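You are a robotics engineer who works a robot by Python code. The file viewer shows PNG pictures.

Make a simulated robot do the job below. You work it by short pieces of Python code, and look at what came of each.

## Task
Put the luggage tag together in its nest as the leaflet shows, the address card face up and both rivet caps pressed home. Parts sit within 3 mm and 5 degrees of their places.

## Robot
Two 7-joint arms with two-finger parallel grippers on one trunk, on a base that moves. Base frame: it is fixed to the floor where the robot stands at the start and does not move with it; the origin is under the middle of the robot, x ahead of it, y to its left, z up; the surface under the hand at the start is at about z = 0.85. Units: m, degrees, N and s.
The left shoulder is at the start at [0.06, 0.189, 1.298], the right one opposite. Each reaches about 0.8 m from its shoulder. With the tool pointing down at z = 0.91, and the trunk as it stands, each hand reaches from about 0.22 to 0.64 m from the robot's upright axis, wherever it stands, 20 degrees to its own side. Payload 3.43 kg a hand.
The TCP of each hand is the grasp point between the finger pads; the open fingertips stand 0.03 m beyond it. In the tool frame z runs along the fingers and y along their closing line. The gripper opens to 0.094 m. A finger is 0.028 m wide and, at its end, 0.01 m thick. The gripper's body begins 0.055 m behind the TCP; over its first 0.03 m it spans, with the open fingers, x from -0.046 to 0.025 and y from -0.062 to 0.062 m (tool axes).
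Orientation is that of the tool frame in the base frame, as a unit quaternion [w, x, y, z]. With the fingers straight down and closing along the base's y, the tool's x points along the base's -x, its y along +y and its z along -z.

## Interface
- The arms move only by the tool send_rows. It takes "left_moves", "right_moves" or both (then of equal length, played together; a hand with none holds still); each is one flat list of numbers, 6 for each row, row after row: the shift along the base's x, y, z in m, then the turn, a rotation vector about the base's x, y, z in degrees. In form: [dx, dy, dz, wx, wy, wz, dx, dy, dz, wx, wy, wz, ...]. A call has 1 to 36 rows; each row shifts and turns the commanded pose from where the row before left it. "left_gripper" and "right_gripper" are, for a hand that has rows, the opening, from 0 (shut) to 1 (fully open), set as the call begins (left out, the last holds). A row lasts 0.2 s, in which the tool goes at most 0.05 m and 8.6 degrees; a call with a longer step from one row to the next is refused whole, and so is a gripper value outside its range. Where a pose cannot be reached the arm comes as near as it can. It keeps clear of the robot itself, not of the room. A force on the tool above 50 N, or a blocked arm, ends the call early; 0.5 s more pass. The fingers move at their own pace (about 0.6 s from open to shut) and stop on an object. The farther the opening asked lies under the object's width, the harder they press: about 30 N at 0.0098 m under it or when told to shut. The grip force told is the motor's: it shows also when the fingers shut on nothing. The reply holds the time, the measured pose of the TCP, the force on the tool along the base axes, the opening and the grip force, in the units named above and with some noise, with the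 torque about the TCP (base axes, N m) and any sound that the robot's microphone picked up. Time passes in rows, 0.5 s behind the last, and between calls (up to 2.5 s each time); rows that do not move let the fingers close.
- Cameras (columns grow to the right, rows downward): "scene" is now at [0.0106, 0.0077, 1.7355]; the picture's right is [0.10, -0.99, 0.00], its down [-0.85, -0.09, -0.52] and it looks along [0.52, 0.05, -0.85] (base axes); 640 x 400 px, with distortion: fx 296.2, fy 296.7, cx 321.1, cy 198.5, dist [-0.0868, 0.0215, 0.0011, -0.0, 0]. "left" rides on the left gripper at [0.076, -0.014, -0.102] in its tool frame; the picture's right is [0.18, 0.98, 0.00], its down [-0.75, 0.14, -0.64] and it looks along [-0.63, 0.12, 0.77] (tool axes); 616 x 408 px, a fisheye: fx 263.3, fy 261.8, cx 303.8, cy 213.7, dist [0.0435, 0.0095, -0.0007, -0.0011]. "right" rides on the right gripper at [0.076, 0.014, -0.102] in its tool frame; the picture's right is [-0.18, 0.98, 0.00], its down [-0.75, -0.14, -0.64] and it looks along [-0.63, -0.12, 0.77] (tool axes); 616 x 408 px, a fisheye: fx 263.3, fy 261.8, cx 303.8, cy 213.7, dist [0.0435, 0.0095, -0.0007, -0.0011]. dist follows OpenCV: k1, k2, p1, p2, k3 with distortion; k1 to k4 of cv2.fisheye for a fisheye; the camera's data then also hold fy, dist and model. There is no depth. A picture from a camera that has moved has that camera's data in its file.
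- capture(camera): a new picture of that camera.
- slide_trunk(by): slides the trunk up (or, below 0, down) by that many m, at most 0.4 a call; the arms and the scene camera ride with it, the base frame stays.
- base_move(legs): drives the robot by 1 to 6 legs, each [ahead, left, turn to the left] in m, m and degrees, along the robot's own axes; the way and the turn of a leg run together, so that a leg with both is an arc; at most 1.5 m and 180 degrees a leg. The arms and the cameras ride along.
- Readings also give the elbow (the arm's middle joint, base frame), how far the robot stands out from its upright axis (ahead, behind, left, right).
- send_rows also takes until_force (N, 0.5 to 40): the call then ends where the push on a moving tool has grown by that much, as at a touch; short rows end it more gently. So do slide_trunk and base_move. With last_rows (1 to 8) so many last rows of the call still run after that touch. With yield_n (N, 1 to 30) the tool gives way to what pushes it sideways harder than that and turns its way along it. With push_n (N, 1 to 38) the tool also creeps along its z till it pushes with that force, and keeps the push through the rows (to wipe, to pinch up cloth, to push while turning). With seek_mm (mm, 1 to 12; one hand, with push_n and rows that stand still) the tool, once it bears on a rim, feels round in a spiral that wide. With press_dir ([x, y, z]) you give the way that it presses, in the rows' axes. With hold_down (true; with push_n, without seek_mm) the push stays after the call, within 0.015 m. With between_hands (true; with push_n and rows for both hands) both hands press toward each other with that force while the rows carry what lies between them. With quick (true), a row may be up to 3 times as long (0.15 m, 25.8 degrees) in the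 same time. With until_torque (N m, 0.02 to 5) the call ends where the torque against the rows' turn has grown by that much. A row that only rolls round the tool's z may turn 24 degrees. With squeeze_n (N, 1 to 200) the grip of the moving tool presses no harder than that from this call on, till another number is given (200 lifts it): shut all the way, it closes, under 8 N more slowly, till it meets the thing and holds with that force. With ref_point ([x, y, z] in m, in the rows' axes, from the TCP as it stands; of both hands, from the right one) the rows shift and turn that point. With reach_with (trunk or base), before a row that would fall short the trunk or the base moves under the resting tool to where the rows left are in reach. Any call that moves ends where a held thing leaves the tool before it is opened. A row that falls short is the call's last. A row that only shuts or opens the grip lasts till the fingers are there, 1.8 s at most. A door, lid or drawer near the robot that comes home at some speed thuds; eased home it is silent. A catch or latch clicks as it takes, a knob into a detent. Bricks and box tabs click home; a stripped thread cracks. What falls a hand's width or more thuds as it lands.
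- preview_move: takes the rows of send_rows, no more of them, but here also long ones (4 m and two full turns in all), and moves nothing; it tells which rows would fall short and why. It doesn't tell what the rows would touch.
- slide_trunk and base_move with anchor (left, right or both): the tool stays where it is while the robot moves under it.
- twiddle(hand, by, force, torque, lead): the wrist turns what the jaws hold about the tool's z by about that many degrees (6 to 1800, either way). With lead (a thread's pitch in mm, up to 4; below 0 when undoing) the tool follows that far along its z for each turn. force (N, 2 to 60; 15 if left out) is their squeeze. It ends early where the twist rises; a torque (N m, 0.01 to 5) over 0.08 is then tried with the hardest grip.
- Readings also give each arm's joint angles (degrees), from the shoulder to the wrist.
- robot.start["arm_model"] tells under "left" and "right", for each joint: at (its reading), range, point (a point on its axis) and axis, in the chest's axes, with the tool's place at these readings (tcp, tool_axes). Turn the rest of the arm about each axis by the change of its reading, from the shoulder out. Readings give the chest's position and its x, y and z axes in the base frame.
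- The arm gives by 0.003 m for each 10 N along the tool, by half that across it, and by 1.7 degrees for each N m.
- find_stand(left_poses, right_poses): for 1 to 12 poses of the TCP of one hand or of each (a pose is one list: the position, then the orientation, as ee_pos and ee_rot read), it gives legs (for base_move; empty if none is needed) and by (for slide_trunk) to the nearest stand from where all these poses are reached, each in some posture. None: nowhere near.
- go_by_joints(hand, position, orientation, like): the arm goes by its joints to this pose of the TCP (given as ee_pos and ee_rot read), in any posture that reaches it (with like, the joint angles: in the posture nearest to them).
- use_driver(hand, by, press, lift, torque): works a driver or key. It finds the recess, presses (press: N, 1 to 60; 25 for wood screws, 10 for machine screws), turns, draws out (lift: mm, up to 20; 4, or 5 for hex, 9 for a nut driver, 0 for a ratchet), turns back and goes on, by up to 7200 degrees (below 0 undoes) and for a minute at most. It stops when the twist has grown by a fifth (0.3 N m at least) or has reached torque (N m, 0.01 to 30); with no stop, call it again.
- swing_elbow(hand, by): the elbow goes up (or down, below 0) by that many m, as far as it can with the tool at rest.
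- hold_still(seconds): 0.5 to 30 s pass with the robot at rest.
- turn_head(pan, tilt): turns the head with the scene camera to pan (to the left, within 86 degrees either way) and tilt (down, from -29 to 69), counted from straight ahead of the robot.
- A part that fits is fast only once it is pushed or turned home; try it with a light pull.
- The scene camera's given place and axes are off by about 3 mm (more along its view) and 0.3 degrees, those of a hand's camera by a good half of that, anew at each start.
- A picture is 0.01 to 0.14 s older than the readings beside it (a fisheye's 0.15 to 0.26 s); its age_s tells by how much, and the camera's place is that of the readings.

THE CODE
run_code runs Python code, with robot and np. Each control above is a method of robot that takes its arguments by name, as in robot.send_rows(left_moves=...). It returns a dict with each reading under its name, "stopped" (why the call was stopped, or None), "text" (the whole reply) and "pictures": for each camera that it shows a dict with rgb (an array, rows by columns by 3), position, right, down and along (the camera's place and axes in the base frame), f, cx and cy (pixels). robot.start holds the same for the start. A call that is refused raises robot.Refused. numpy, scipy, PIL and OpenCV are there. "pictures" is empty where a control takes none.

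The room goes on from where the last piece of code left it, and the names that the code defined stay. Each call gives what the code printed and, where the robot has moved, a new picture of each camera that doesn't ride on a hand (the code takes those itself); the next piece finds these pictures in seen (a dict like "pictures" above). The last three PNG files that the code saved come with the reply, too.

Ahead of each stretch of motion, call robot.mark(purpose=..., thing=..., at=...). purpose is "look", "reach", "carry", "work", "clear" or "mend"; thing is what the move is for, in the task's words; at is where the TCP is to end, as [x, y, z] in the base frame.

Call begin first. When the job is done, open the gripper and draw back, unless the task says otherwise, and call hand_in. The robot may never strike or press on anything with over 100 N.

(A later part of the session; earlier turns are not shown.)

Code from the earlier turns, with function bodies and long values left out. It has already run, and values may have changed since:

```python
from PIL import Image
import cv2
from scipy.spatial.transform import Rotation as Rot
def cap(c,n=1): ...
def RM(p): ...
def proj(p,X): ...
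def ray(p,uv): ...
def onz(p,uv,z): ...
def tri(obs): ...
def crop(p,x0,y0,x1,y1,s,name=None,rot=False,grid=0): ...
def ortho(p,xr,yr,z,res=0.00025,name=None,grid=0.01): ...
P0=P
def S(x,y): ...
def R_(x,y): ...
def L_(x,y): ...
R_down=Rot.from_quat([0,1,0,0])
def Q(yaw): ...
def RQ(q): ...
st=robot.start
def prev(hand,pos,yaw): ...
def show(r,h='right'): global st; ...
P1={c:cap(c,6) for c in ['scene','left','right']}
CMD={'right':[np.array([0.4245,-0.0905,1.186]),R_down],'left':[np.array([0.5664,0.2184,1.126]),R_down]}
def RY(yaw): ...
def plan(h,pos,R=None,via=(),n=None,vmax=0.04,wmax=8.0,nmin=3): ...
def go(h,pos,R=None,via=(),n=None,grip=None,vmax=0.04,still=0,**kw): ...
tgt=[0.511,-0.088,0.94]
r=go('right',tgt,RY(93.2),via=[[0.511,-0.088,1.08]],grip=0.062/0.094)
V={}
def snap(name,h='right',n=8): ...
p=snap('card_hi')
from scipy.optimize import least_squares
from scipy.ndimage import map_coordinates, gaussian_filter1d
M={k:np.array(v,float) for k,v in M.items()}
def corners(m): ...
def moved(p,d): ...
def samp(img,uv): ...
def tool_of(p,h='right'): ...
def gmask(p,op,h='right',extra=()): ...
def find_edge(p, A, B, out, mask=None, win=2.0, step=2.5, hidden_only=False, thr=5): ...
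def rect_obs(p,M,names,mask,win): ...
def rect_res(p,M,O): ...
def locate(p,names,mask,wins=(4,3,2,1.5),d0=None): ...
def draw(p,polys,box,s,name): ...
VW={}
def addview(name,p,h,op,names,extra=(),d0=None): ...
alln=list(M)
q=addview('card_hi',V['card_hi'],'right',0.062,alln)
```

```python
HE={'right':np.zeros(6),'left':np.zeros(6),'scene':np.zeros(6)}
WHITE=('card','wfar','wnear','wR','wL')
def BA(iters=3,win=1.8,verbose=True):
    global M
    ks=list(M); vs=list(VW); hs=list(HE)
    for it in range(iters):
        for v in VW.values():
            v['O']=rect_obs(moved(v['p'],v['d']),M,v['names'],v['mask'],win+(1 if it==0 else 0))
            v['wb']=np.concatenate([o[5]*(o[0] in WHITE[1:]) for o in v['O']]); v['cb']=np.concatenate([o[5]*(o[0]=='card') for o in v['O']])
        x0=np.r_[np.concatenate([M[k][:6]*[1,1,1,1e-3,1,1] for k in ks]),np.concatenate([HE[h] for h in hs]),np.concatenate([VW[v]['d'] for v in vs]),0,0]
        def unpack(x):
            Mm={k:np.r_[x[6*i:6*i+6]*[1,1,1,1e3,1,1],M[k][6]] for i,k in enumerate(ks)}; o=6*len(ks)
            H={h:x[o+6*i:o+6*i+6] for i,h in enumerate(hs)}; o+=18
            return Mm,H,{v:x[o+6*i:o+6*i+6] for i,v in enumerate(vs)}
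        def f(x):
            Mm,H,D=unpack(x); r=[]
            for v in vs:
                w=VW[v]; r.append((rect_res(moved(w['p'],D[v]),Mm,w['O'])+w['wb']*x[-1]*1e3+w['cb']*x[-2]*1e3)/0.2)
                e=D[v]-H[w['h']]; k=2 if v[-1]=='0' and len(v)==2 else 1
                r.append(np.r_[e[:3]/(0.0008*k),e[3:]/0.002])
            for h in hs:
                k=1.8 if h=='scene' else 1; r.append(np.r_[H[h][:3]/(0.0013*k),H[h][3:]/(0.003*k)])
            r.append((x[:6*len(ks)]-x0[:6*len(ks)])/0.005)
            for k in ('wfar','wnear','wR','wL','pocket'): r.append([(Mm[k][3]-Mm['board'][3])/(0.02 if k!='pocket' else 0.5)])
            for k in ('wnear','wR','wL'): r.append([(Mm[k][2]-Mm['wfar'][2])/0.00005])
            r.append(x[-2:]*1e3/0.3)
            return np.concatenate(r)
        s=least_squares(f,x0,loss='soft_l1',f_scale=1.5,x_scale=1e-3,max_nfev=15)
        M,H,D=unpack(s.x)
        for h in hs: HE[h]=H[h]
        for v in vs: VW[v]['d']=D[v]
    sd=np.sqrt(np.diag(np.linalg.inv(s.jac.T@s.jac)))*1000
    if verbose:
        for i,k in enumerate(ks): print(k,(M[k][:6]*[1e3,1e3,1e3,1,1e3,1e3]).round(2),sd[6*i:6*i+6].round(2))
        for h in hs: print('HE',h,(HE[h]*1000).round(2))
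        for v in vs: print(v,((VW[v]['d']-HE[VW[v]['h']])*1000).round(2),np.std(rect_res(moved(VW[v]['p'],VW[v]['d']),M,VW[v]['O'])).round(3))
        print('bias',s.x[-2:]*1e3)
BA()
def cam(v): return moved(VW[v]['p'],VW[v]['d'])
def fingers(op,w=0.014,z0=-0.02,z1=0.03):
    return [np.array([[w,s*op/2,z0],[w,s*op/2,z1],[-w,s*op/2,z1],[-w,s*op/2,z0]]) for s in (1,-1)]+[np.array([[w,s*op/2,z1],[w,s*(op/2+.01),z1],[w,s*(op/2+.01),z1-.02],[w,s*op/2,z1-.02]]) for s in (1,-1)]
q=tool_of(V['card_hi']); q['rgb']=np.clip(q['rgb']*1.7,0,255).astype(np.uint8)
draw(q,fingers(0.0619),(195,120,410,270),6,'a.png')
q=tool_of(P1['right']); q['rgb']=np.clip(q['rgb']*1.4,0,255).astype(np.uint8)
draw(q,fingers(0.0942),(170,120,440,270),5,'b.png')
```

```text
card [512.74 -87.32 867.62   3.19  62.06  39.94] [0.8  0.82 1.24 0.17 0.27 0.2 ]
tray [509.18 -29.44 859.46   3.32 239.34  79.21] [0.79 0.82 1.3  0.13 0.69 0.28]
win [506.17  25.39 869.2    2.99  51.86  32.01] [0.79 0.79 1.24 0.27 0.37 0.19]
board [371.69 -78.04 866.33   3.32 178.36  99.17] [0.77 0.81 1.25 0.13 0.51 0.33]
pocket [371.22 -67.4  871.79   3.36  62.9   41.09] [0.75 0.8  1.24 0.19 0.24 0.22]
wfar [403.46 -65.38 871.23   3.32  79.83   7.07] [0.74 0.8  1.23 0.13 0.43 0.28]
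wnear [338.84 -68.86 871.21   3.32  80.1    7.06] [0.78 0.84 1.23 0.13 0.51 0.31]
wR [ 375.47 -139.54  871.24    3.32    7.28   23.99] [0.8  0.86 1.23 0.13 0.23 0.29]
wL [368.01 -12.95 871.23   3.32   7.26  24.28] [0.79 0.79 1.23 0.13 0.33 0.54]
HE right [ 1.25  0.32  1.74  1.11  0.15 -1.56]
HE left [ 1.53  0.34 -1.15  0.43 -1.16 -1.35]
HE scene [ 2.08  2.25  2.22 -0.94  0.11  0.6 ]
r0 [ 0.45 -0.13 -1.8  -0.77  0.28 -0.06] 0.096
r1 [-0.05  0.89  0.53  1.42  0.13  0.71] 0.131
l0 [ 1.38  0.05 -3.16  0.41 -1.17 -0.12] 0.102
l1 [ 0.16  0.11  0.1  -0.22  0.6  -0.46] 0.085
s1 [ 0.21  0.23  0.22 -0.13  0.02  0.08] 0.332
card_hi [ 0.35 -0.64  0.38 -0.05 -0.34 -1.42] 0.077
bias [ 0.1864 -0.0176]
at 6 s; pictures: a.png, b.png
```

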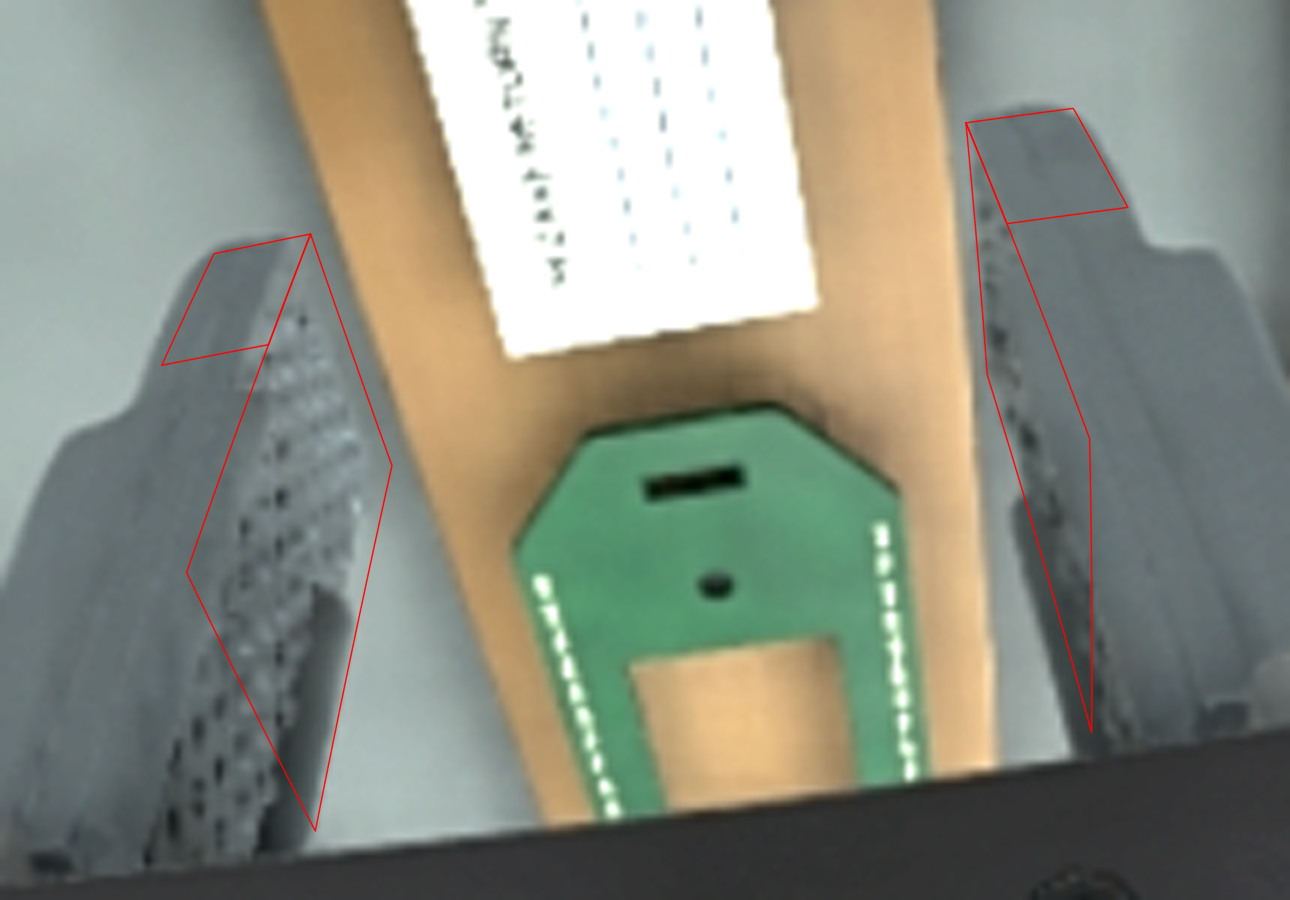

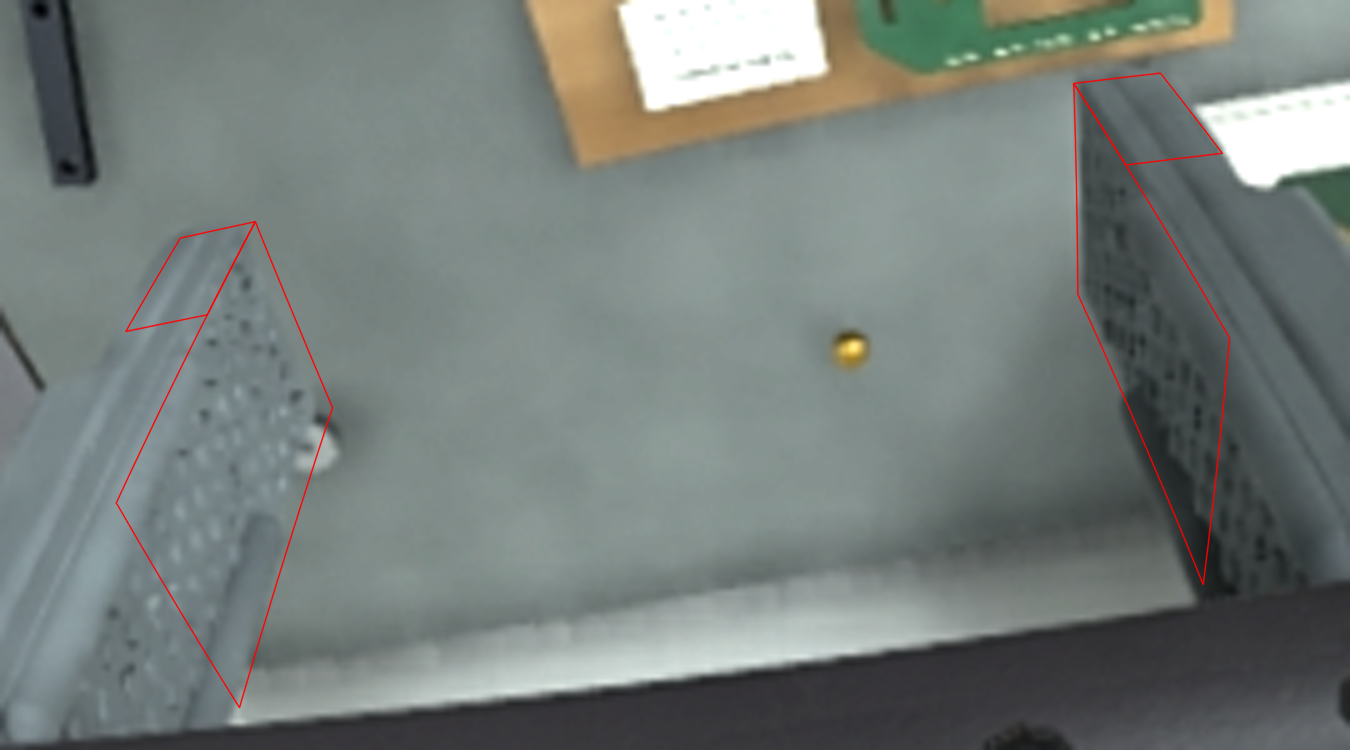

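```python
def tc(p,h='right'): return moved(tool_of(p,h),HE[h])
for HEuse in (0,1):
    q=tc(V['card_hi']) if HEuse else tool_of(V['card_hi'])
    f6=lambda x,y:[195+(x+.5)/6-.5,120+(y+.5)/6-.5]; f5=lambda x,y:[170+(x+.5)/5-.5,120+(y+.5)/5-.5]
    print(onz(q,[f6(287,236),f6(367,468),f6(963,123),f6(986,373)],0.03)*1000)
    print(onz(q,[f5(250,224),f5(326,408),f5(1073,83),f5(1078,294)],0.03)*1000)
def toolpose(v):
    h=VW[v]['h']; c=cam(v); t=tc(VW[v]['p'],h)
    R=RM(c).T@RM(t); return c['position']-R@t['position'],Rot.from_matrix(R)
for v in ('r0','r1','card_hi'):
    x,R=toolpose(v); print(v,x,(R*R_down.inv()).as_euler('zyx',degrees=True))
a=crop(V['card_hi'],215,150,265,215,12); b=crop(V['card_hi'],345,128,395,193,12)
Image.fromarray(np.clip(np.hstack([a,b])*2.,0,255).astype(np.uint8)).save('a.png')
```

```text
[[ 14.2223 -33.2254  30.    ]
 [-13.8618 -33.6083  30.    ]
 [ 13.966   30.7187  30.    ]
 [-13.8223  30.8801  30.    ]]
[[ 13.7698 -47.8118  30.    ]
 [-13.9758 -47.9405  30.    ]
 [ 13.9974  47.0723  30.    ]
 [-14.0597  47.1871  30.    ]]
[[ 13.0545 -31.8552  30.    ]
 [-14.8224 -32.2837  30.    ]
 [ 12.6981  31.5694  30.    ]
 [-14.8952  31.6982  30.    ]]
[[ 12.6288 -46.3184  30.    ]
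 [-14.9107 -46.4979  30.    ]
 [ 12.7032  47.7969  30.    ]
 [-15.1594  47.8836  30.    ]]
r0 [ 0.337  -0.0896  1.1883] [ 0.0596  0.0243 -0.0926]
r1 [ 0.4245 -0.0894  1.1873] [ 0.0406  0.004  -0.0926]
card_hi [ 0.5088 -0.0867  0.9413] [93.2365  0.0728 -0.0629]
at 6 s; pictures: a.png
```

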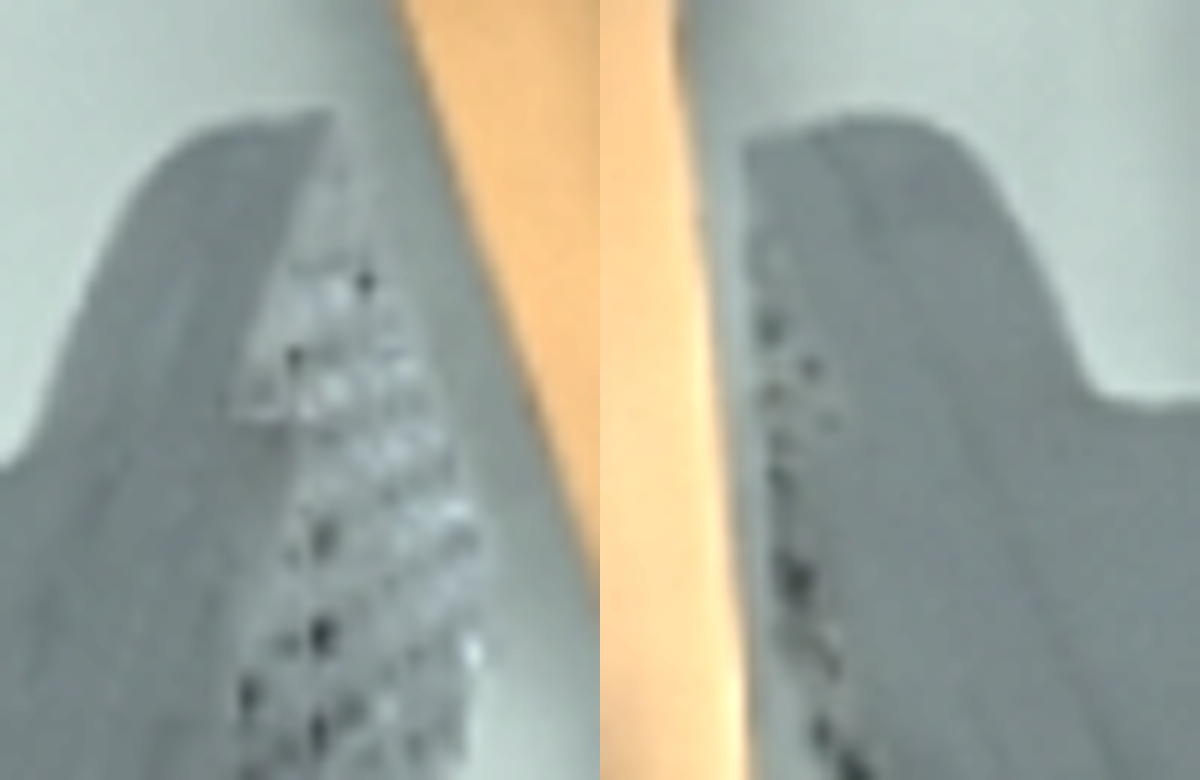

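```python
def jaw(c,h='right'):
    t=tool_of(c,h); R=RM(c).T@RM(t); return c['position']-R@t['position'],Rot.from_matrix(R)
def eul(R): return (R*R_down.inv()).as_euler('zyx',degrees=True)
x,R=jaw(cam('card_hi')); tip=x+R.apply([0,-0.0013,0.03]); print(tip,eul(R))
dl=M['card'][:3]-[0,0,0.0025]-tip; print(dl)
tgt=CMD['right'][0]+dl
robot.mark(purpose='reach',thing='address card',at=list(tgt))
r=go('right',tgt,n=5)
p=snap('card_lo')
q=addview('card_lo',p,'right',0.064,alln,d0=HE['right'].copy())
BA()
x,R=jaw(cam('card_lo')); tip=x+R.apply([0,-0.0013,0.03]); print('tip',tip,eul(R),'tip-card',(tip-M['card'][:3])*1000)
draw(cam('card_lo'),[corners(m) for m in M.values()],(0,0,616,408),2,'a.png')
crop(p,200,100,410,270,6,'b.png')
```

```text
[ 0.509  -0.085   0.9103] [93.1621  0.1149  0.007 ]
[ 0.0038 -0.0023 -0.0451]
t 7.7 stopped None
right pos [0.5136, -0.0907, 0.8958] yaw,ry,rx [93.24  0.07 -0.25] F [0.2, -1.0, 0.3] T [0.0, -0.02, 0.01] open 0.0619 gf 0.1
   right joints allow a turn about the tool's z of [250.0, -90.0]
card_lo cam [ 0.5023 -0.1663  0.9979] in tool(cmd) [ 0.0752  0.0167 -0.103 ] in tool(meas) [ 0.0753  0.0157 -0.1018]
card_lo [ 0.54  2.03  0.58 -0.34 -2.25 -3.96] rms 0.093 20
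card [512.83 -87.71 867.21   3.25  62.11  40.  ] [0.72 0.77 1.19 0.15 0.23 0.16]
tray [509.26 -29.64 859.2    3.34 239.7   79.27] [0.71 0.79 1.24 0.13 0.63 0.26]
win [506.24  25.15 868.92   3.09  52.13  32.07] [0.72 0.76 1.19 0.27 0.36 0.19]
board [371.74 -78.58 866.07   3.37 178.21  99.13] [0.71 0.77 1.19 0.13 0.46 0.31]
pocket [371.21 -67.78 871.29   3.39  62.99  41.04] [0.7  0.76 1.18 0.17 0.22 0.2 ]
wfar [403.47 -65.77 870.81   3.37  79.81   7.08] [0.68 0.75 1.17 0.13 0.37 0.21]
wnear [338.87 -69.37 870.79   3.37  80.     7.  ] [0.72 0.79 1.17 0.13 0.39 0.25]
wR [ 375.6  -139.97  870.81    3.37    7.14   23.79] [0.74 0.8  1.17 0.13 0.16 0.22]
wL [367.98 -13.35 870.81   3.37   7.21  24.22] [0.74 0.76 1.17 0.13 0.29 0.54]
HE right [ 0.83  0.42  1.32  1.5  -0.31 -1.68]
HE left [ 1.68  0.27 -1.16  0.49 -0.95 -0.82]
HE scene [ 1.32  0.75  0.65  0.32 -0.73 -0.18]
r0 [ 0.37 -0.59 -1.17 -0.54  0.41  0.31] 0.097
r1 [-0.11  0.48  1.12  1.66  0.21  1.13] 0.098
l0 [ 1.45 -0.17 -3.04  0.41 -0.97  0.16] 0.103
l1 [ 0.17  0.14  0.09 -0.19  0.52 -0.53] 0.086
s1 [ 0.15  0.09  0.07  0.04 -0.1  -0.02] 0.13
card_hi [ 0.64 -1.29  0.73 -0.08  0.07 -0.76] 0.078
card_lo [-0.26  0.92 -0.99 -0.2  -0.86 -1.48] 0.08
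bias [0.1908 0.006 ]
tip [ 0.5126 -0.0884  0.8664] [93.1751  0.1681 -0.0381] tip-card [-0.2493 -0.6521 -0.801 ]
at 8 s; pictures: scene, a.png, b.png
```

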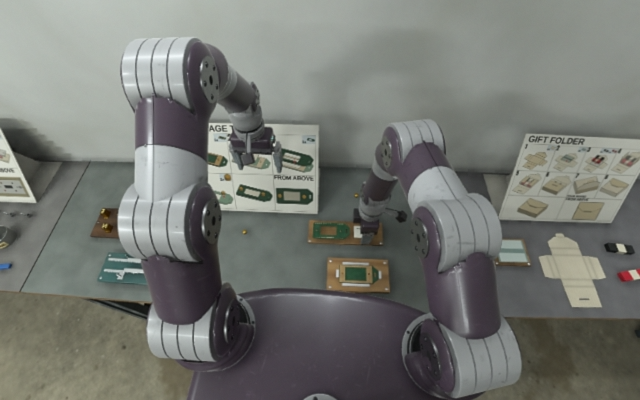

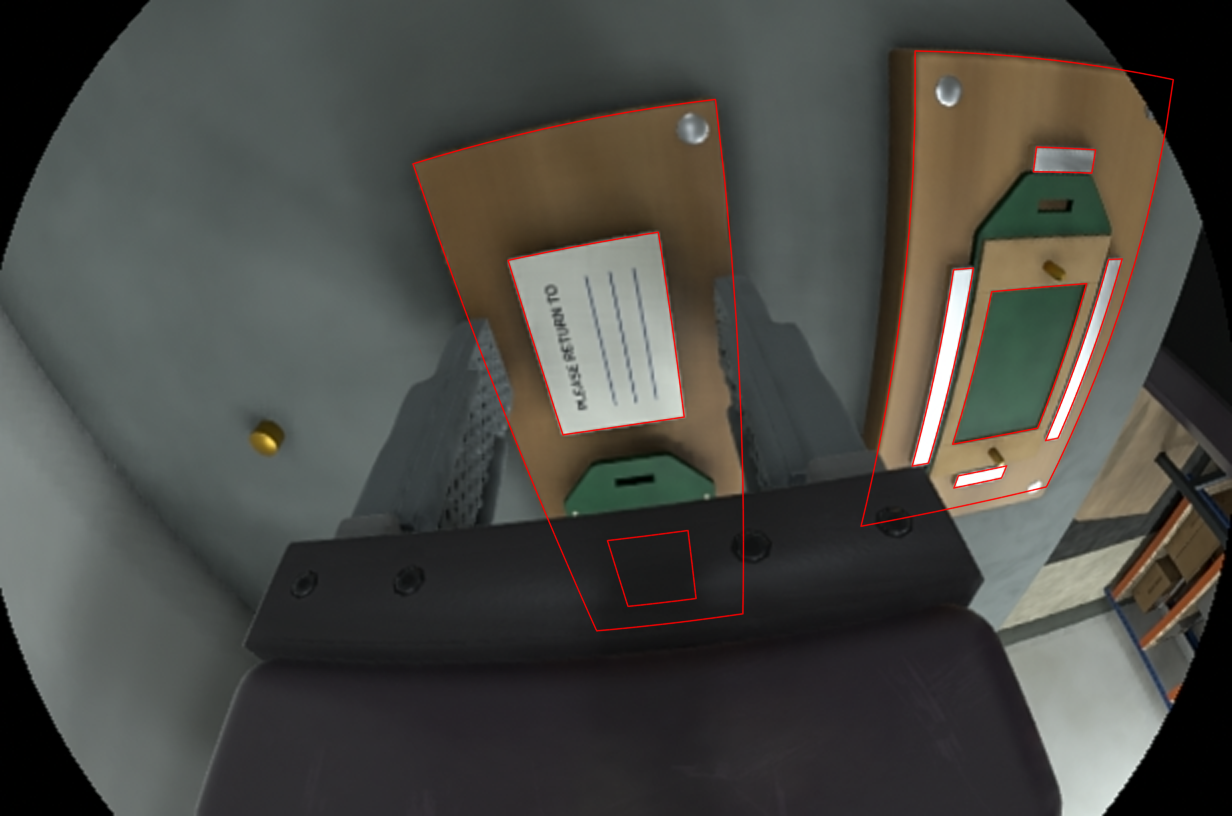

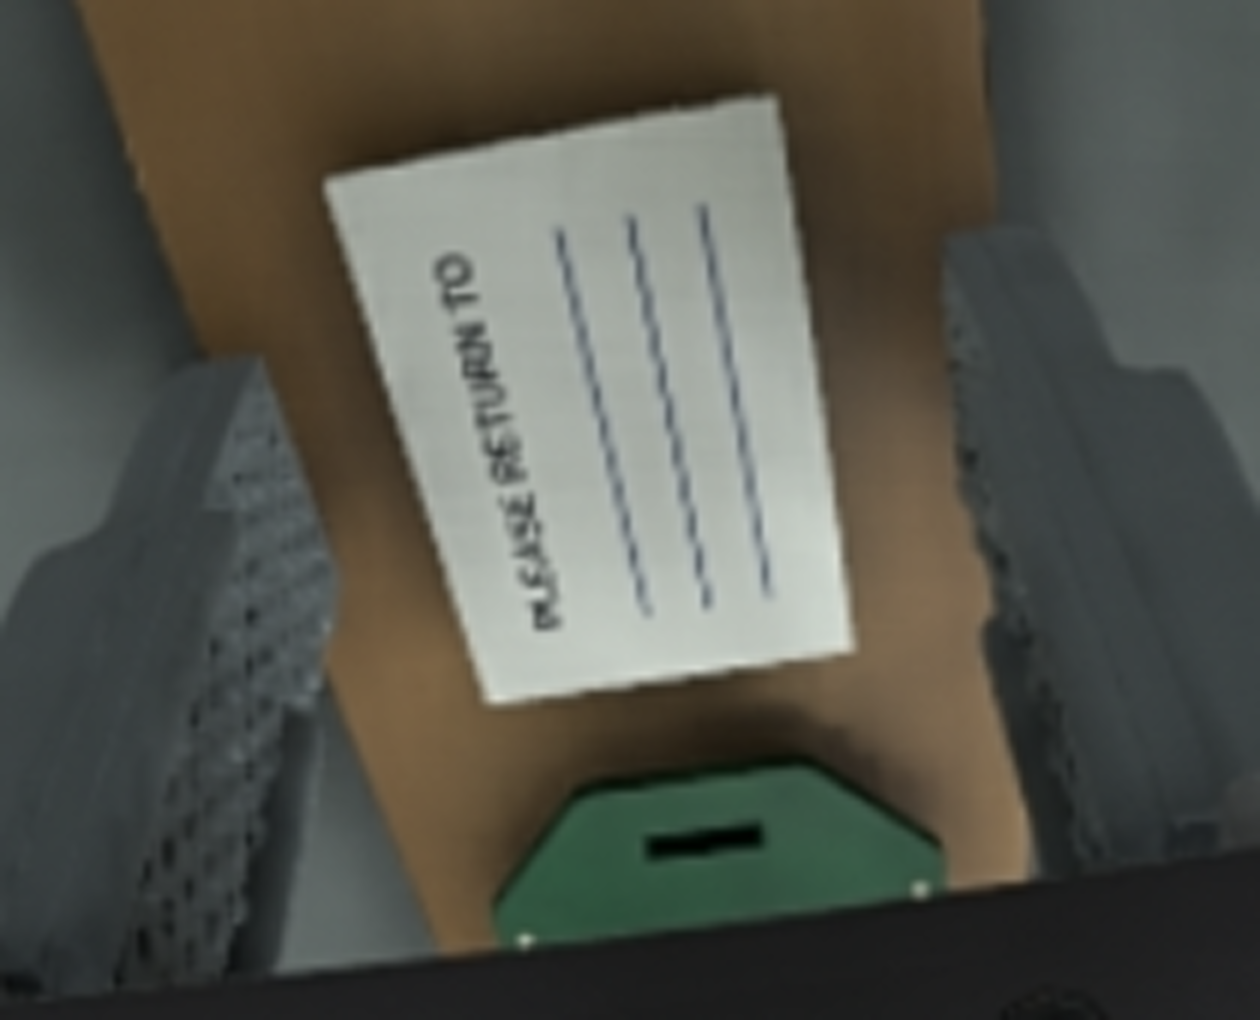

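```python
tgt=CMD['right'][0]+[0.0002,0.0003,-0.0018]
robot.mark(purpose='reach',thing='address card',at=list(tgt))
r=go('right',tgt,n=1,still=6,grip=0,squeeze_n=6)
p=snap('card_grip')
fixed=[k for k in alln if k!='card']
q=addview('card_grip',p,'right',0.04,fixed,d0=HE['right'].copy())
x,R=jaw(q); tip=x+R.apply([0,-0.0013,0.03]); print('tip',tip,eul(R),'tip-card',(tip-M['card'][:3])*1000)
crop(p,200,100,410,270,6,'b.png')
```

```text
t 9.5 stopped None
right pos [0.5123, -0.0901, 0.8932] yaw,ry,rx [93.24  0.15 -0.33] F [1.4, -0.2, 0.8] T [-0.02, 0.02, 0.03] open 0.0396 gf 6.4
   left_mean force [-0.02, 0.11, -0.16]
   right_mean force [0.15, 0.06, 0.24]
   right joints allow a turn about the tool's z of [250.0, -90.0]
card_grip cam [ 0.5026 -0.1654  0.9962] in tool(cmd) [ 0.0746  0.0166 -0.1031] in tool(meas) [ 0.0752  0.0142 -0.1025]
card_grip [-0.04 -0.81  0.26  3.71  1.81 -2.9 ] rms 0.076 16
tip [ 0.5136 -0.0891  0.8635] [93.0883  0.0613  0.0002] tip-card [ 0.7928 -1.4334 -3.7465]
at 10 s; pictures: scene, b.png
```

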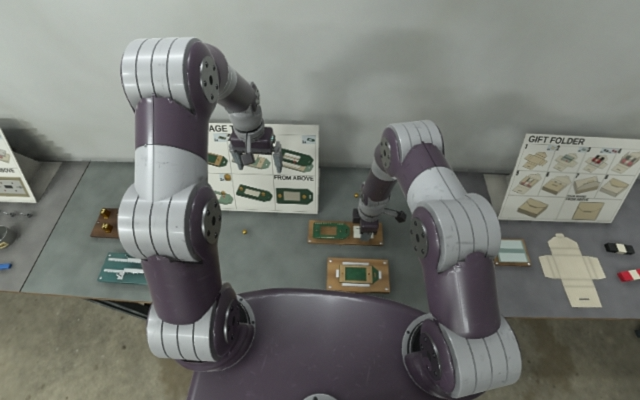

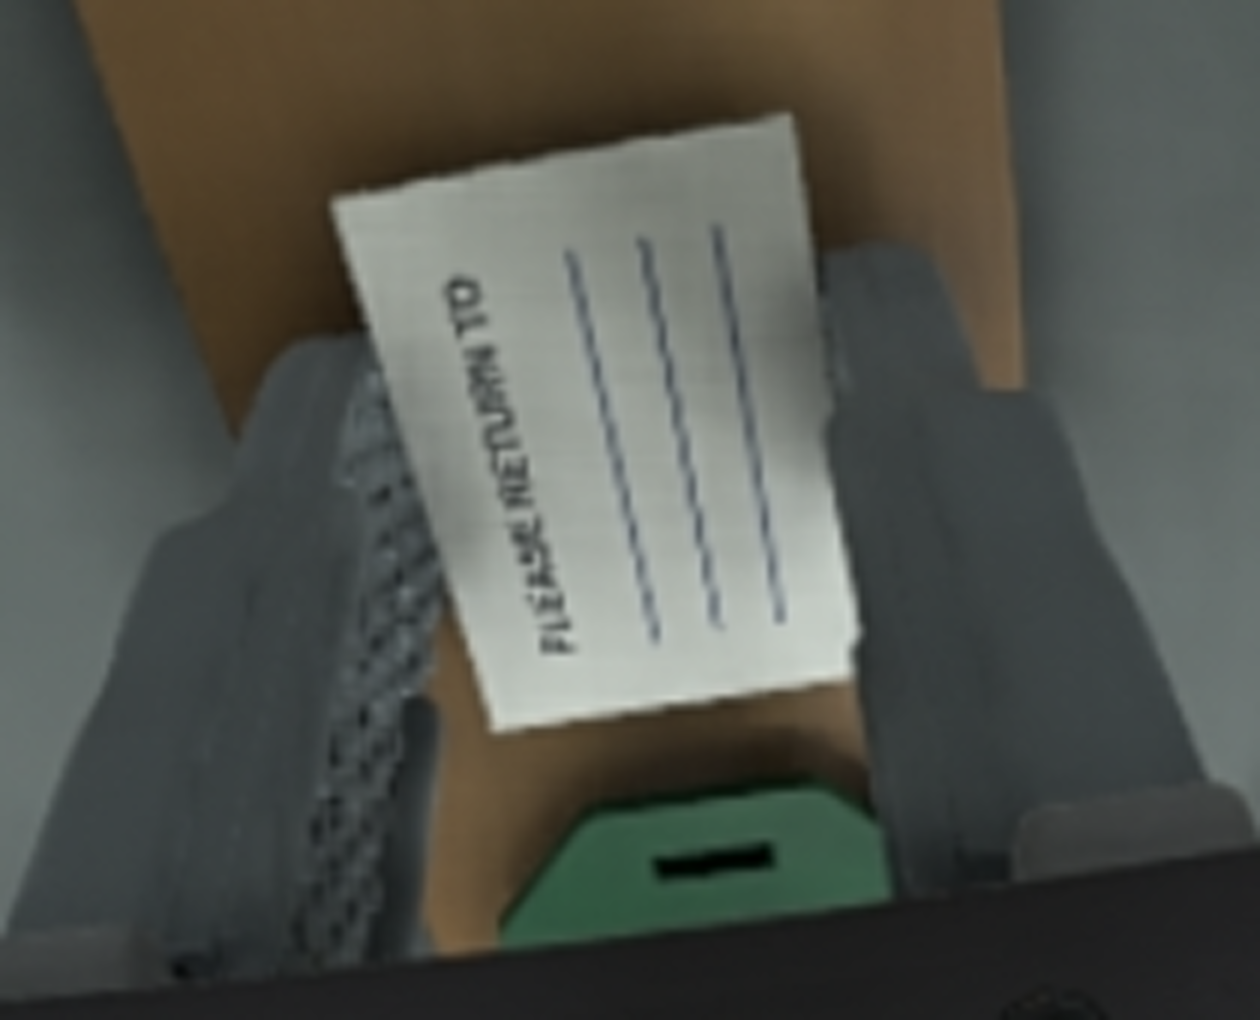

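```python
def fit_held(p,m0,op,mask=None,h='right',tilt_sd=0.02):
    # pose of a held rectangle in a frame where the jaw stands at origin with yaw 90
    t=tool_of(p,h); Rj=RY(90).as_matrix(); c=dict(t); c['position']=Rj@t['position']; c['right'],c['down'],c['along']=RM(t)@Rj.T
    Mm={'card':np.array(m0,float)}; d=np.zeros(6); c0=np.array(m0[:3])
    def cm(x):
        Ro=Rot.from_rotvec(x[3:]).as_matrix(); q=dict(c); q['position']=Ro.T@(c['position']-c0-x[:3])+c0; q['right'],q['down'],q['along']=RM(c)@Ro; return q
    for win in (4,2,1.5):
        O=rect_obs(cm(d),Mm,['card'],mask,win); w=np.concatenate([o[5] for o in O])
        d=least_squares(lambda x:np.r_[(rect_res(cm(x),Mm,O)+0.19*w)/0.15,x[:3]/0.005,x[3:]/tilt_sd],d,loss='cauchy',x_scale=1e-3).x
    print('held',((c0+d[:3])*1000).round(2),np.degrees(d[3:]).round(2),np.std(rect_res(cm(d),Mm,O)).round(3))
    return c0+d[:3],np.degrees(d[3:]),cm(d)
fit_held(V['card_grip'],[0.0008,0.001,-0.0265,0,0.0621,0.040,1],0.04)
fit_held(V['card_lo'],[0.0008,0.001,-0.029,0,0.0621,0.040,1],0.04)
c0=CMD['right'][0].copy()
dl=M['pocket'][:3]-M['card'][:3]+[0,0,0.0037+0.005]
tgt=c0+dl
robot.mark(purpose='carry',thing='address card',at=list(tgt))
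r=go('right',tgt,RY(93.4),via=[c0+[0,0,0.05],tgt+[0,0,0.04]],n=12,still=3)
p=snap('card_hover')
q=addview('card_hover',p,'right',0.04,fixed,extra=[((-0.032,0.031),(-0.021,0.02),(0.0255,0.027))],d0=HE['right'].copy())
hc,hr,_=fit_held(p,[0.0008,0.001,-0.0265,0,0.0621,0.040,1],0.04)
def held_world(q,hc):
    x,R=jaw(q); return x+(R*RY(90).inv()).apply(hc),eul(R)
w,e=held_world(q,hc); print('card-pocket',(w-M['pocket'][:3])*1000,e,e[0]-90+hr[2]-M['pocket'][3])
draw(q,[corners(M[k]) for k in fixed],(0,0,616,408),2,'a.png')
crop(p,200,70,410,250,6,'b.png')
```

```text
held [  0.75   1.71 -26.28] [ 0.41 -0.86 -0.17] 0.149
held [  1.56   0.59 -29.18] [ 0.01 -0.27  0.09] 0.058
t 12.6 stopped None
right pos [0.3714, -0.0714, 0.9061] yaw,ry,rx [93.24  0.15 -0.33] F [0.4, -0.6, 0.0] T [0.02, 0.01, 0.0] open 0.0396 gf 6.0
   left_mean force [0.07, 0.29, 0.14]
   right_mean force [0.11, -0.15, -0.23]
   right joints allow a turn about the tool's z of [230.0, -100.0]
card_hover cam [ 0.3622 -0.1465  1.01  ] in tool(cmd) [ 0.0757  0.0157 -0.1042] in tool(meas) [ 0.075   0.0137 -0.1034]
card_hover [ 2.04 -0.49  1.9  -2.39  2.18 -2.89] rms 0.155 15
held [  0.7    1.75 -26.41] [ 0.46 -0.93 -0.18] 0.132
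card-pocket [-0.6198 -0.112   7.9513] [93.1446  0.0464 -0.412 ] -0.43187667932564233
at 13 s; pictures: scene, a.png, b.png
```

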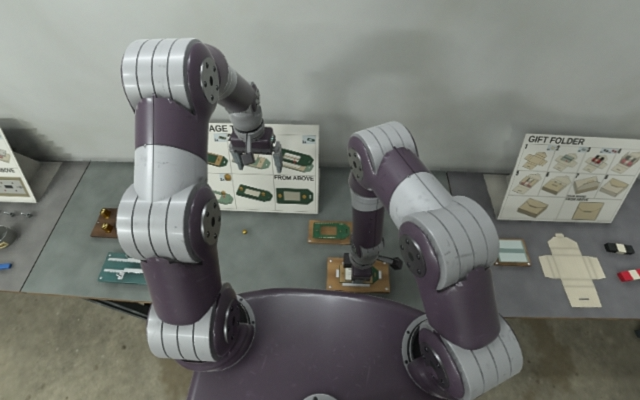

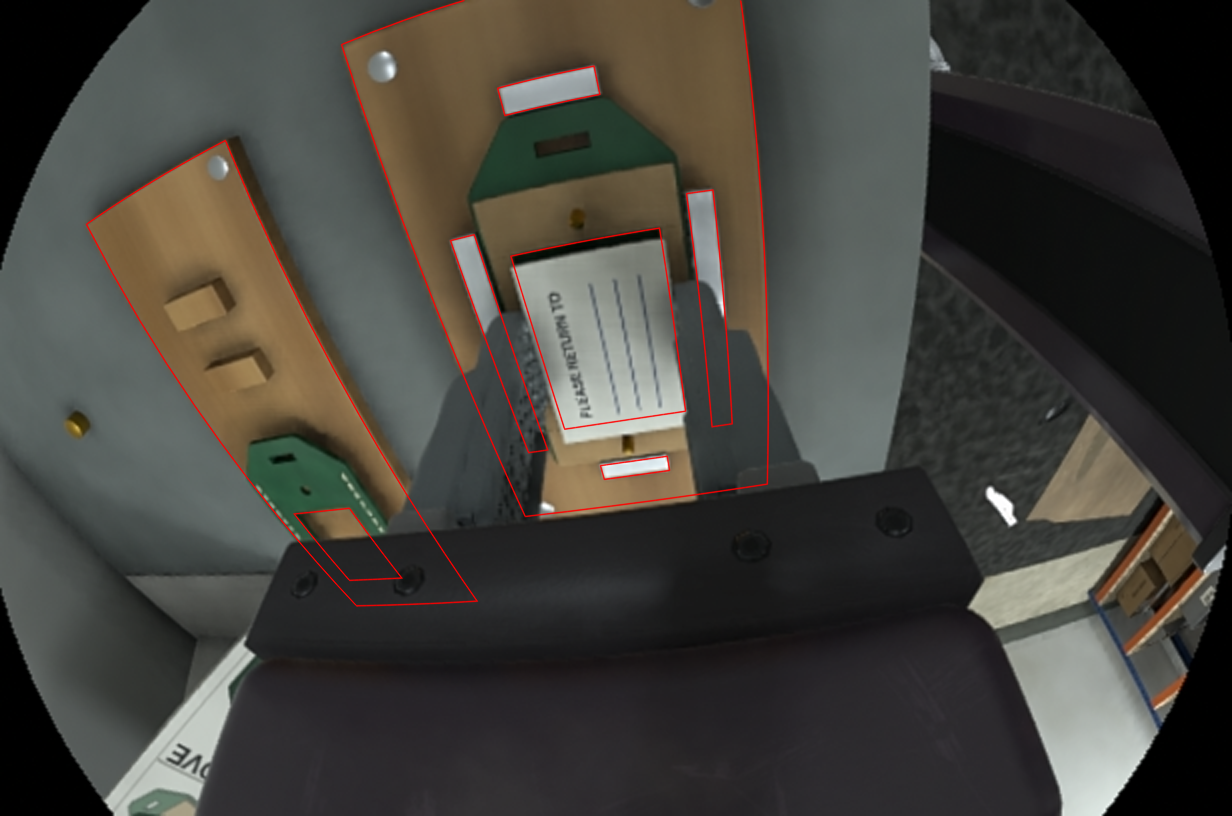

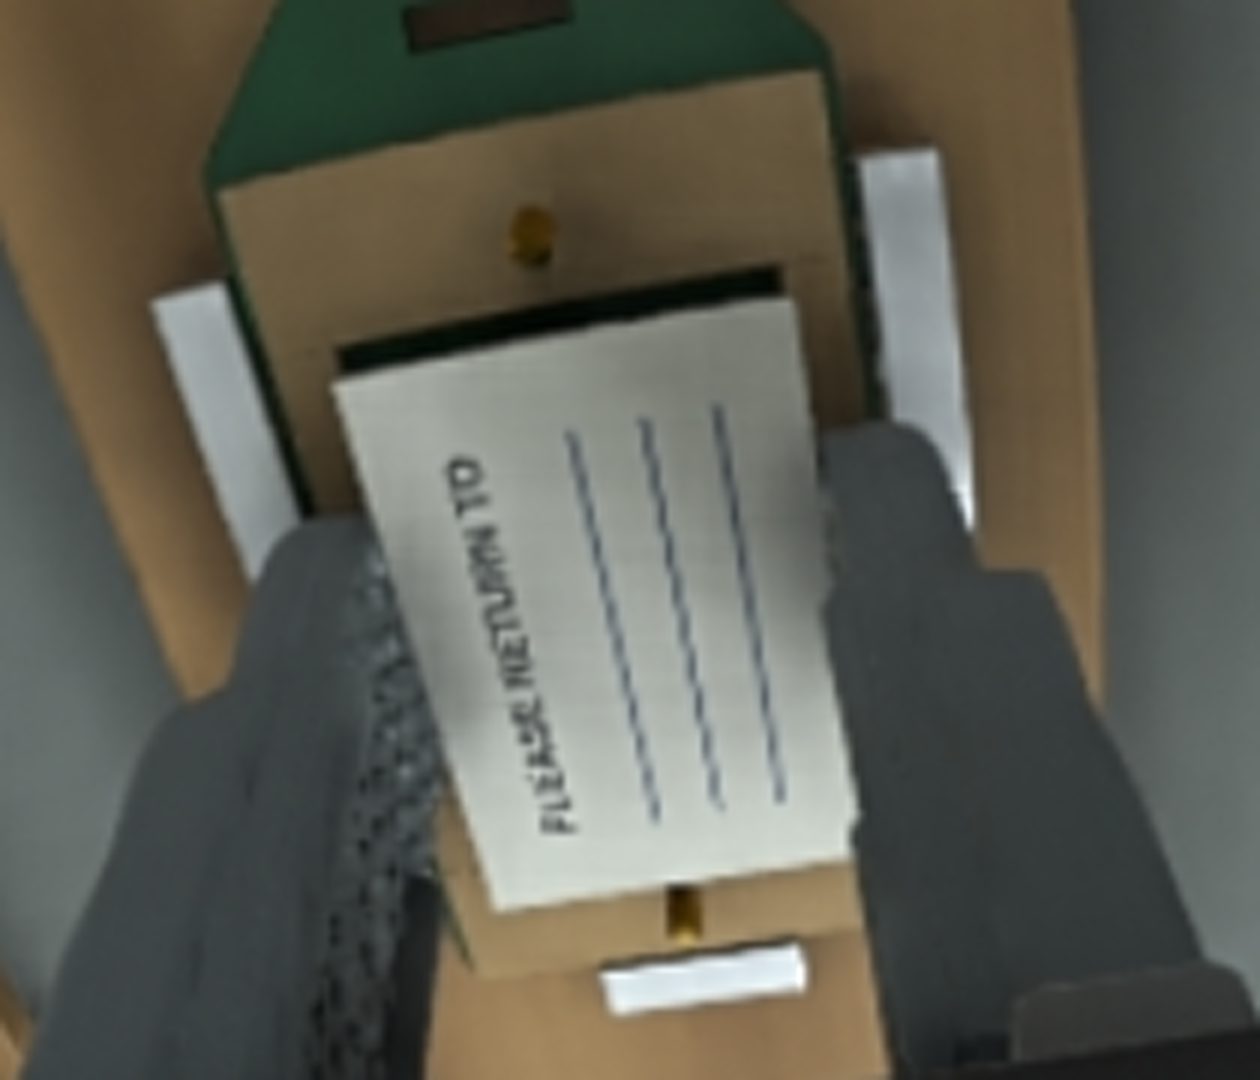

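```python
BA(iters=2)
cm=np.zeros((408,616),np.uint8); cm[138:215,331:360]=1; cm[152:203,250:280]=1
hc,hr,qc=fit_held(V['card_hover'],[0.0008,0.001,-0.0265,0,M['card'][4],M['card'][5],1],0.04,mask=cm,tilt_sd=0.01)
q=cam('card_hover')
w,e=held_world(q,hc); print('card-pocket',(w-M['pocket'][:3])*1000,e,e[0]-90+hr[2]-M['pocket'][3])
x,R=jaw(q); print('tip',x+R.apply([0,0,0.03]))
hc0,hr0,_=fit_held(V['card_grip'],[0.0008,0.001,-0.0265,0,M['card'][4],M['card'][5],1],0.04,mask=cm,tilt_sd=0.01)
w0,e0=held_world(cam('card_grip'),hc0); print('grip: card moved',(w0-M['card'][:3])*1000,e0)
f6=lambda x,y:[200+(x+.5)/6-.5,70+(y+.5)/6-.5]
print(onz(q,[f6(334,381),f6(793,295),f6(498,911)],w[2])*1000); print(onz(q,[f6(336,347),f6(781,263)],M['pocket'][2])*1000); print(corners(M['pocket'])*1000)
```

```text
card [512.4  -87.14 867.83   3.26  62.03  39.95] [0.67 0.7  1.12 0.14 0.22 0.15]
tray [508.81 -29.17 859.8    3.36 239.3   79.19] [0.67 0.72 1.16 0.12 0.59 0.24]
win [505.79  25.55 869.52   3.05  52.03  32.01] [0.68 0.71 1.12 0.27 0.35 0.19]
board [371.54 -78.04 866.78   3.43 177.9   99.1 ] [0.66 0.69 1.11 0.12 0.43 0.27]
pocket [371.01 -67.33 871.94   3.4   62.85  40.88] [0.66 0.68 1.11 0.16 0.25 0.2 ]
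wfar [403.24 -65.21 871.5    3.43  80.01   7.2 ] [0.64 0.67 1.1  0.12 0.32 0.12]
wnear [338.75 -69.03 871.49   3.44  79.98   7.08] [0.68 0.7  1.1  0.12 0.3  0.13]
wR [ 375.29 -139.37  871.49    3.43    7.13   23.64] [0.68 0.7  1.1  0.12 0.08 0.11]
wL [367.81 -12.94 871.5    3.43   7.22  24.16] [0.7  0.69 1.1  0.12 0.23 0.5 ]
HE right [ 1.26  0.49  1.25  1.   -0.06 -1.9 ]
HE left [ 1.82  0.18 -1.34  0.15 -1.21 -0.69]
HE scene [ 1.43  0.91  1.62  0.33 -0.3  -0.02]
r0 [ 0.47 -0.59 -1.04 -0.41  0.01  0.96] 0.099
r1 [-0.06  0.52  1.17  1.39 -0.25  1.63] 0.103
l0 [ 1.36 -0.16 -3.11  0.37 -1.2   0.28] 0.108
l1 [ 0.21  0.11  0.06 -0.3   0.61 -0.6 ] 0.086
s1 [ 0.16  0.1   0.17  0.05 -0.04 -0.  ] 0.158
card_hi [ 0.7  -0.64  0.87  0.37 -0.27 -0.49] 0.081
card_lo [-0.24  1.66 -0.9  -0.1  -1.43 -1.08] 0.079
card_grip [-0.88 -0.26 -0.8   1.18  0.86 -0.23] 0.068
card_hover [ 0.83 -0.32  0.52 -2.23  1.01 -1.57] 0.116
bias [ 0.192  -0.0073]
held [  0.52   1.33 -25.67] [ 0.05 -0.93 -0.08] 0.076
card-pocket [-0.7422 -0.3939  8.659 ] [93.1642  0.1125 -0.3365] -0.3162982155236018
tip [ 0.3698 -0.0691  0.8763]
held [  0.6    1.34 -25.61] [ 0.09 -0.93 -0.08] 0.078
grip: card moved [-0.0038  0.0891  0.4315] [93.159   0.0886 -0.0844]
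[[391.7843 -97.4006 880.5946]
 [351.9289 -99.8045 880.5946]
 [388.4212 -35.3632 880.5946]]
[[392.9877 -97.4758 871.9356]
 [352.1727 -99.9018 871.9356]]
[[393.2786 -97.4814 871.9356]
 [389.5515 -34.745  871.9356]
 [348.7391 -37.1696 871.9356]
 [352.4662 -99.906  871.9356]]
at 13 s; pictures: none, as the robot has not moved
```

```python
tgt=CMD['right'][0]+[0.00074,0.00035,-0.0041]
robot.mark(purpose='carry',thing='address card',at=list(tgt))
r=go('right',tgt,RY(93.7),n=3,still=3,until_force=3)
p=snap('card_down')
q=addview('card_down',p,'right',0.04,fixed,extra=[((-0.0305,0.028),(-0.021,0.02),(0.0255,0.026))],d0=HE['right'].copy())
BA(iters=1,verbose=False); q=cam('card_down')
hc,hr,qc=fit_held(p,[0.0008,0.001,-0.0265,0,M['card'][4],M['card'][5],1],0.04,mask=cm,tilt_sd=0.01)
w,e=held_world(q,hc); print('card-pocket',(w-M['pocket'][:3])*1000,e,e[0]-90+hr[2]-M['pocket'][3])
x,R=jaw(q); print('tip',x+R.apply([0,0,0.03]),M['pocket'])
crop(p,200,70,410,250,6,'b.png')
```

```text
t 14.0 stopped None
right pos [0.3724, -0.0675, 0.9028] yaw,ry,rx [93.73  0.07 -0.41] F [0.4, 0.8, -0.5] T [0.03, 0.0, -0.02] open 0.0396 gf 6.0
   left_mean force [-0.19, -0.01, 0.34]
   right_mean force [-0.04, -0.08, -0.4]
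   right joints allow a turn about the tool's z of [230.0, -100.0]
card_down cam [ 0.3653 -0.1456  1.0052] in tool(cmd) [ 0.0752  0.0137 -0.1035] in tool(meas) [ 0.0782  0.0123 -0.1018]
card_down [ 3.4   1.2   0.63 -1.59  1.02 -0.04] rms 0.114 16
held [  0.54   1.29 -25.59] [ 0.1  -0.9  -0.07] 0.076
card-pocket [0.2445 0.7244 5.5108] [93.6178  0.2764 -0.2709] 0.23475978526290087
tip [ 0.3708 -0.0676  0.8733] [ 0.3711 -0.0669  0.8722  3.3136  0.0629  0.0409 -1.    ]
at 14 s; pictures: scene, b.png
```

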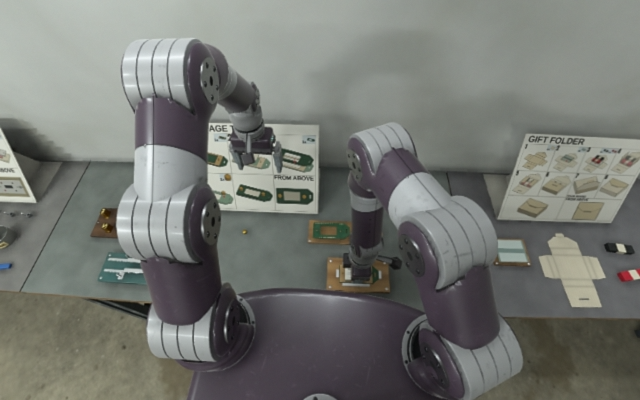

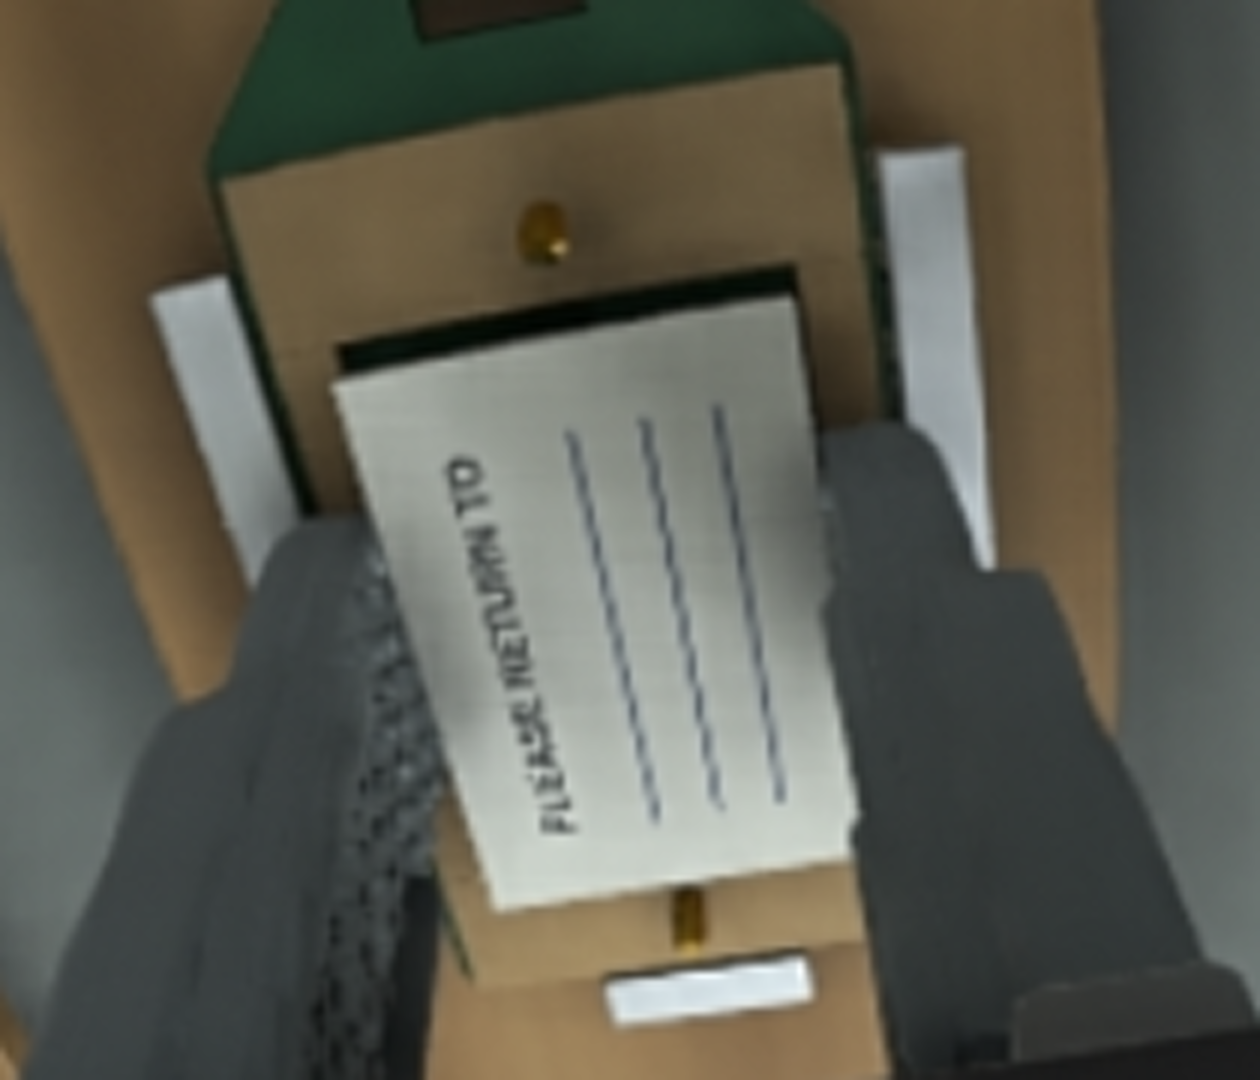

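```python
def errs():
    for v in VW:
        if 'cmd' in VW[v]['p']:
            h=VW[v]['h']; x,R=jaw(cam(v),h); c=VW[v]['p']['cmd']; s=VW[v]['p']['st']
            print(v,((x+R.apply([0,0,.03])-c[0]-c[1].apply([0,0,.03]))*1000).round(2),(R*c[1].inv()).as_rotvec(degrees=True).round(2),s[h+'_joint angles'],s['chest position'],s['chest axes'][2])
errs()
print(onz(q,[f6(334,381),f6(793,295),f6(498,911)],w[2])*1000); print(onz(q,[f6(337,346),f6(794,263)],M['pocket'][2])*1000); print(corners(M['pocket'])*1000)
```

```text
card_hi [-3.69  3.47  0.38] [-0.    0.14 -0.04] [-15.7, 50.5, 25.2, 92.1, -0.7, 12.1, -76.8] [0.0887, 0.0007, 1.2975] [0.0021, 0.0005, 1.0]
card_lo [-3.96  2.85  2.04] [-0.09  0.22 -0.03] [-15.1, 58.6, 25.5, 85.7, -0.8, 10.1, -77.3] [0.0888, 0.0006, 1.2975] [0.0022, 0.0004, 1.0]
card_grip [-3.15  1.87  0.82] [-0.13  0.14 -0.07] [-15.3, 59.1, 25.5, 85.3, -1.4, 10.2, -76.5] [0.0888, 0.0006, 1.2975] [0.0022, 0.0004, 1.0]
card_hover [-3.49  1.35  0.7 ] [-0.28  0.2  -0.29] [-27.8, 49.2, 35.0, 108.8, 1.0, -13.0, -66.4] [0.0882, 0.0009, 1.2978] [0.0018, 0.0006, 1.0]
card_down [-3.26  2.14  1.53] [-0.27  0.28 -0.08] [-27.9, 50.0, 34.9, 108.1, 1.1, -12.8, -66.8] [0.0882, 0.0009, 1.2978] [0.0018, 0.0006, 1.0]
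[[392.9926 -95.7449 877.6716]
 [353.2032 -98.4203 877.6716]
 [389.1621 -33.7482 877.6716]]
[[393.3278 -96.9803 872.1607]
 [352.5038 -99.431  872.1607]]
[[393.2987 -97.1439 872.1607]
 [389.6634 -34.3569 872.1607]
 [348.8104 -36.7222 872.1607]
 [352.4457 -99.5092 872.1607]]
at 14 s; pictures: none, as the robot has not moved
```

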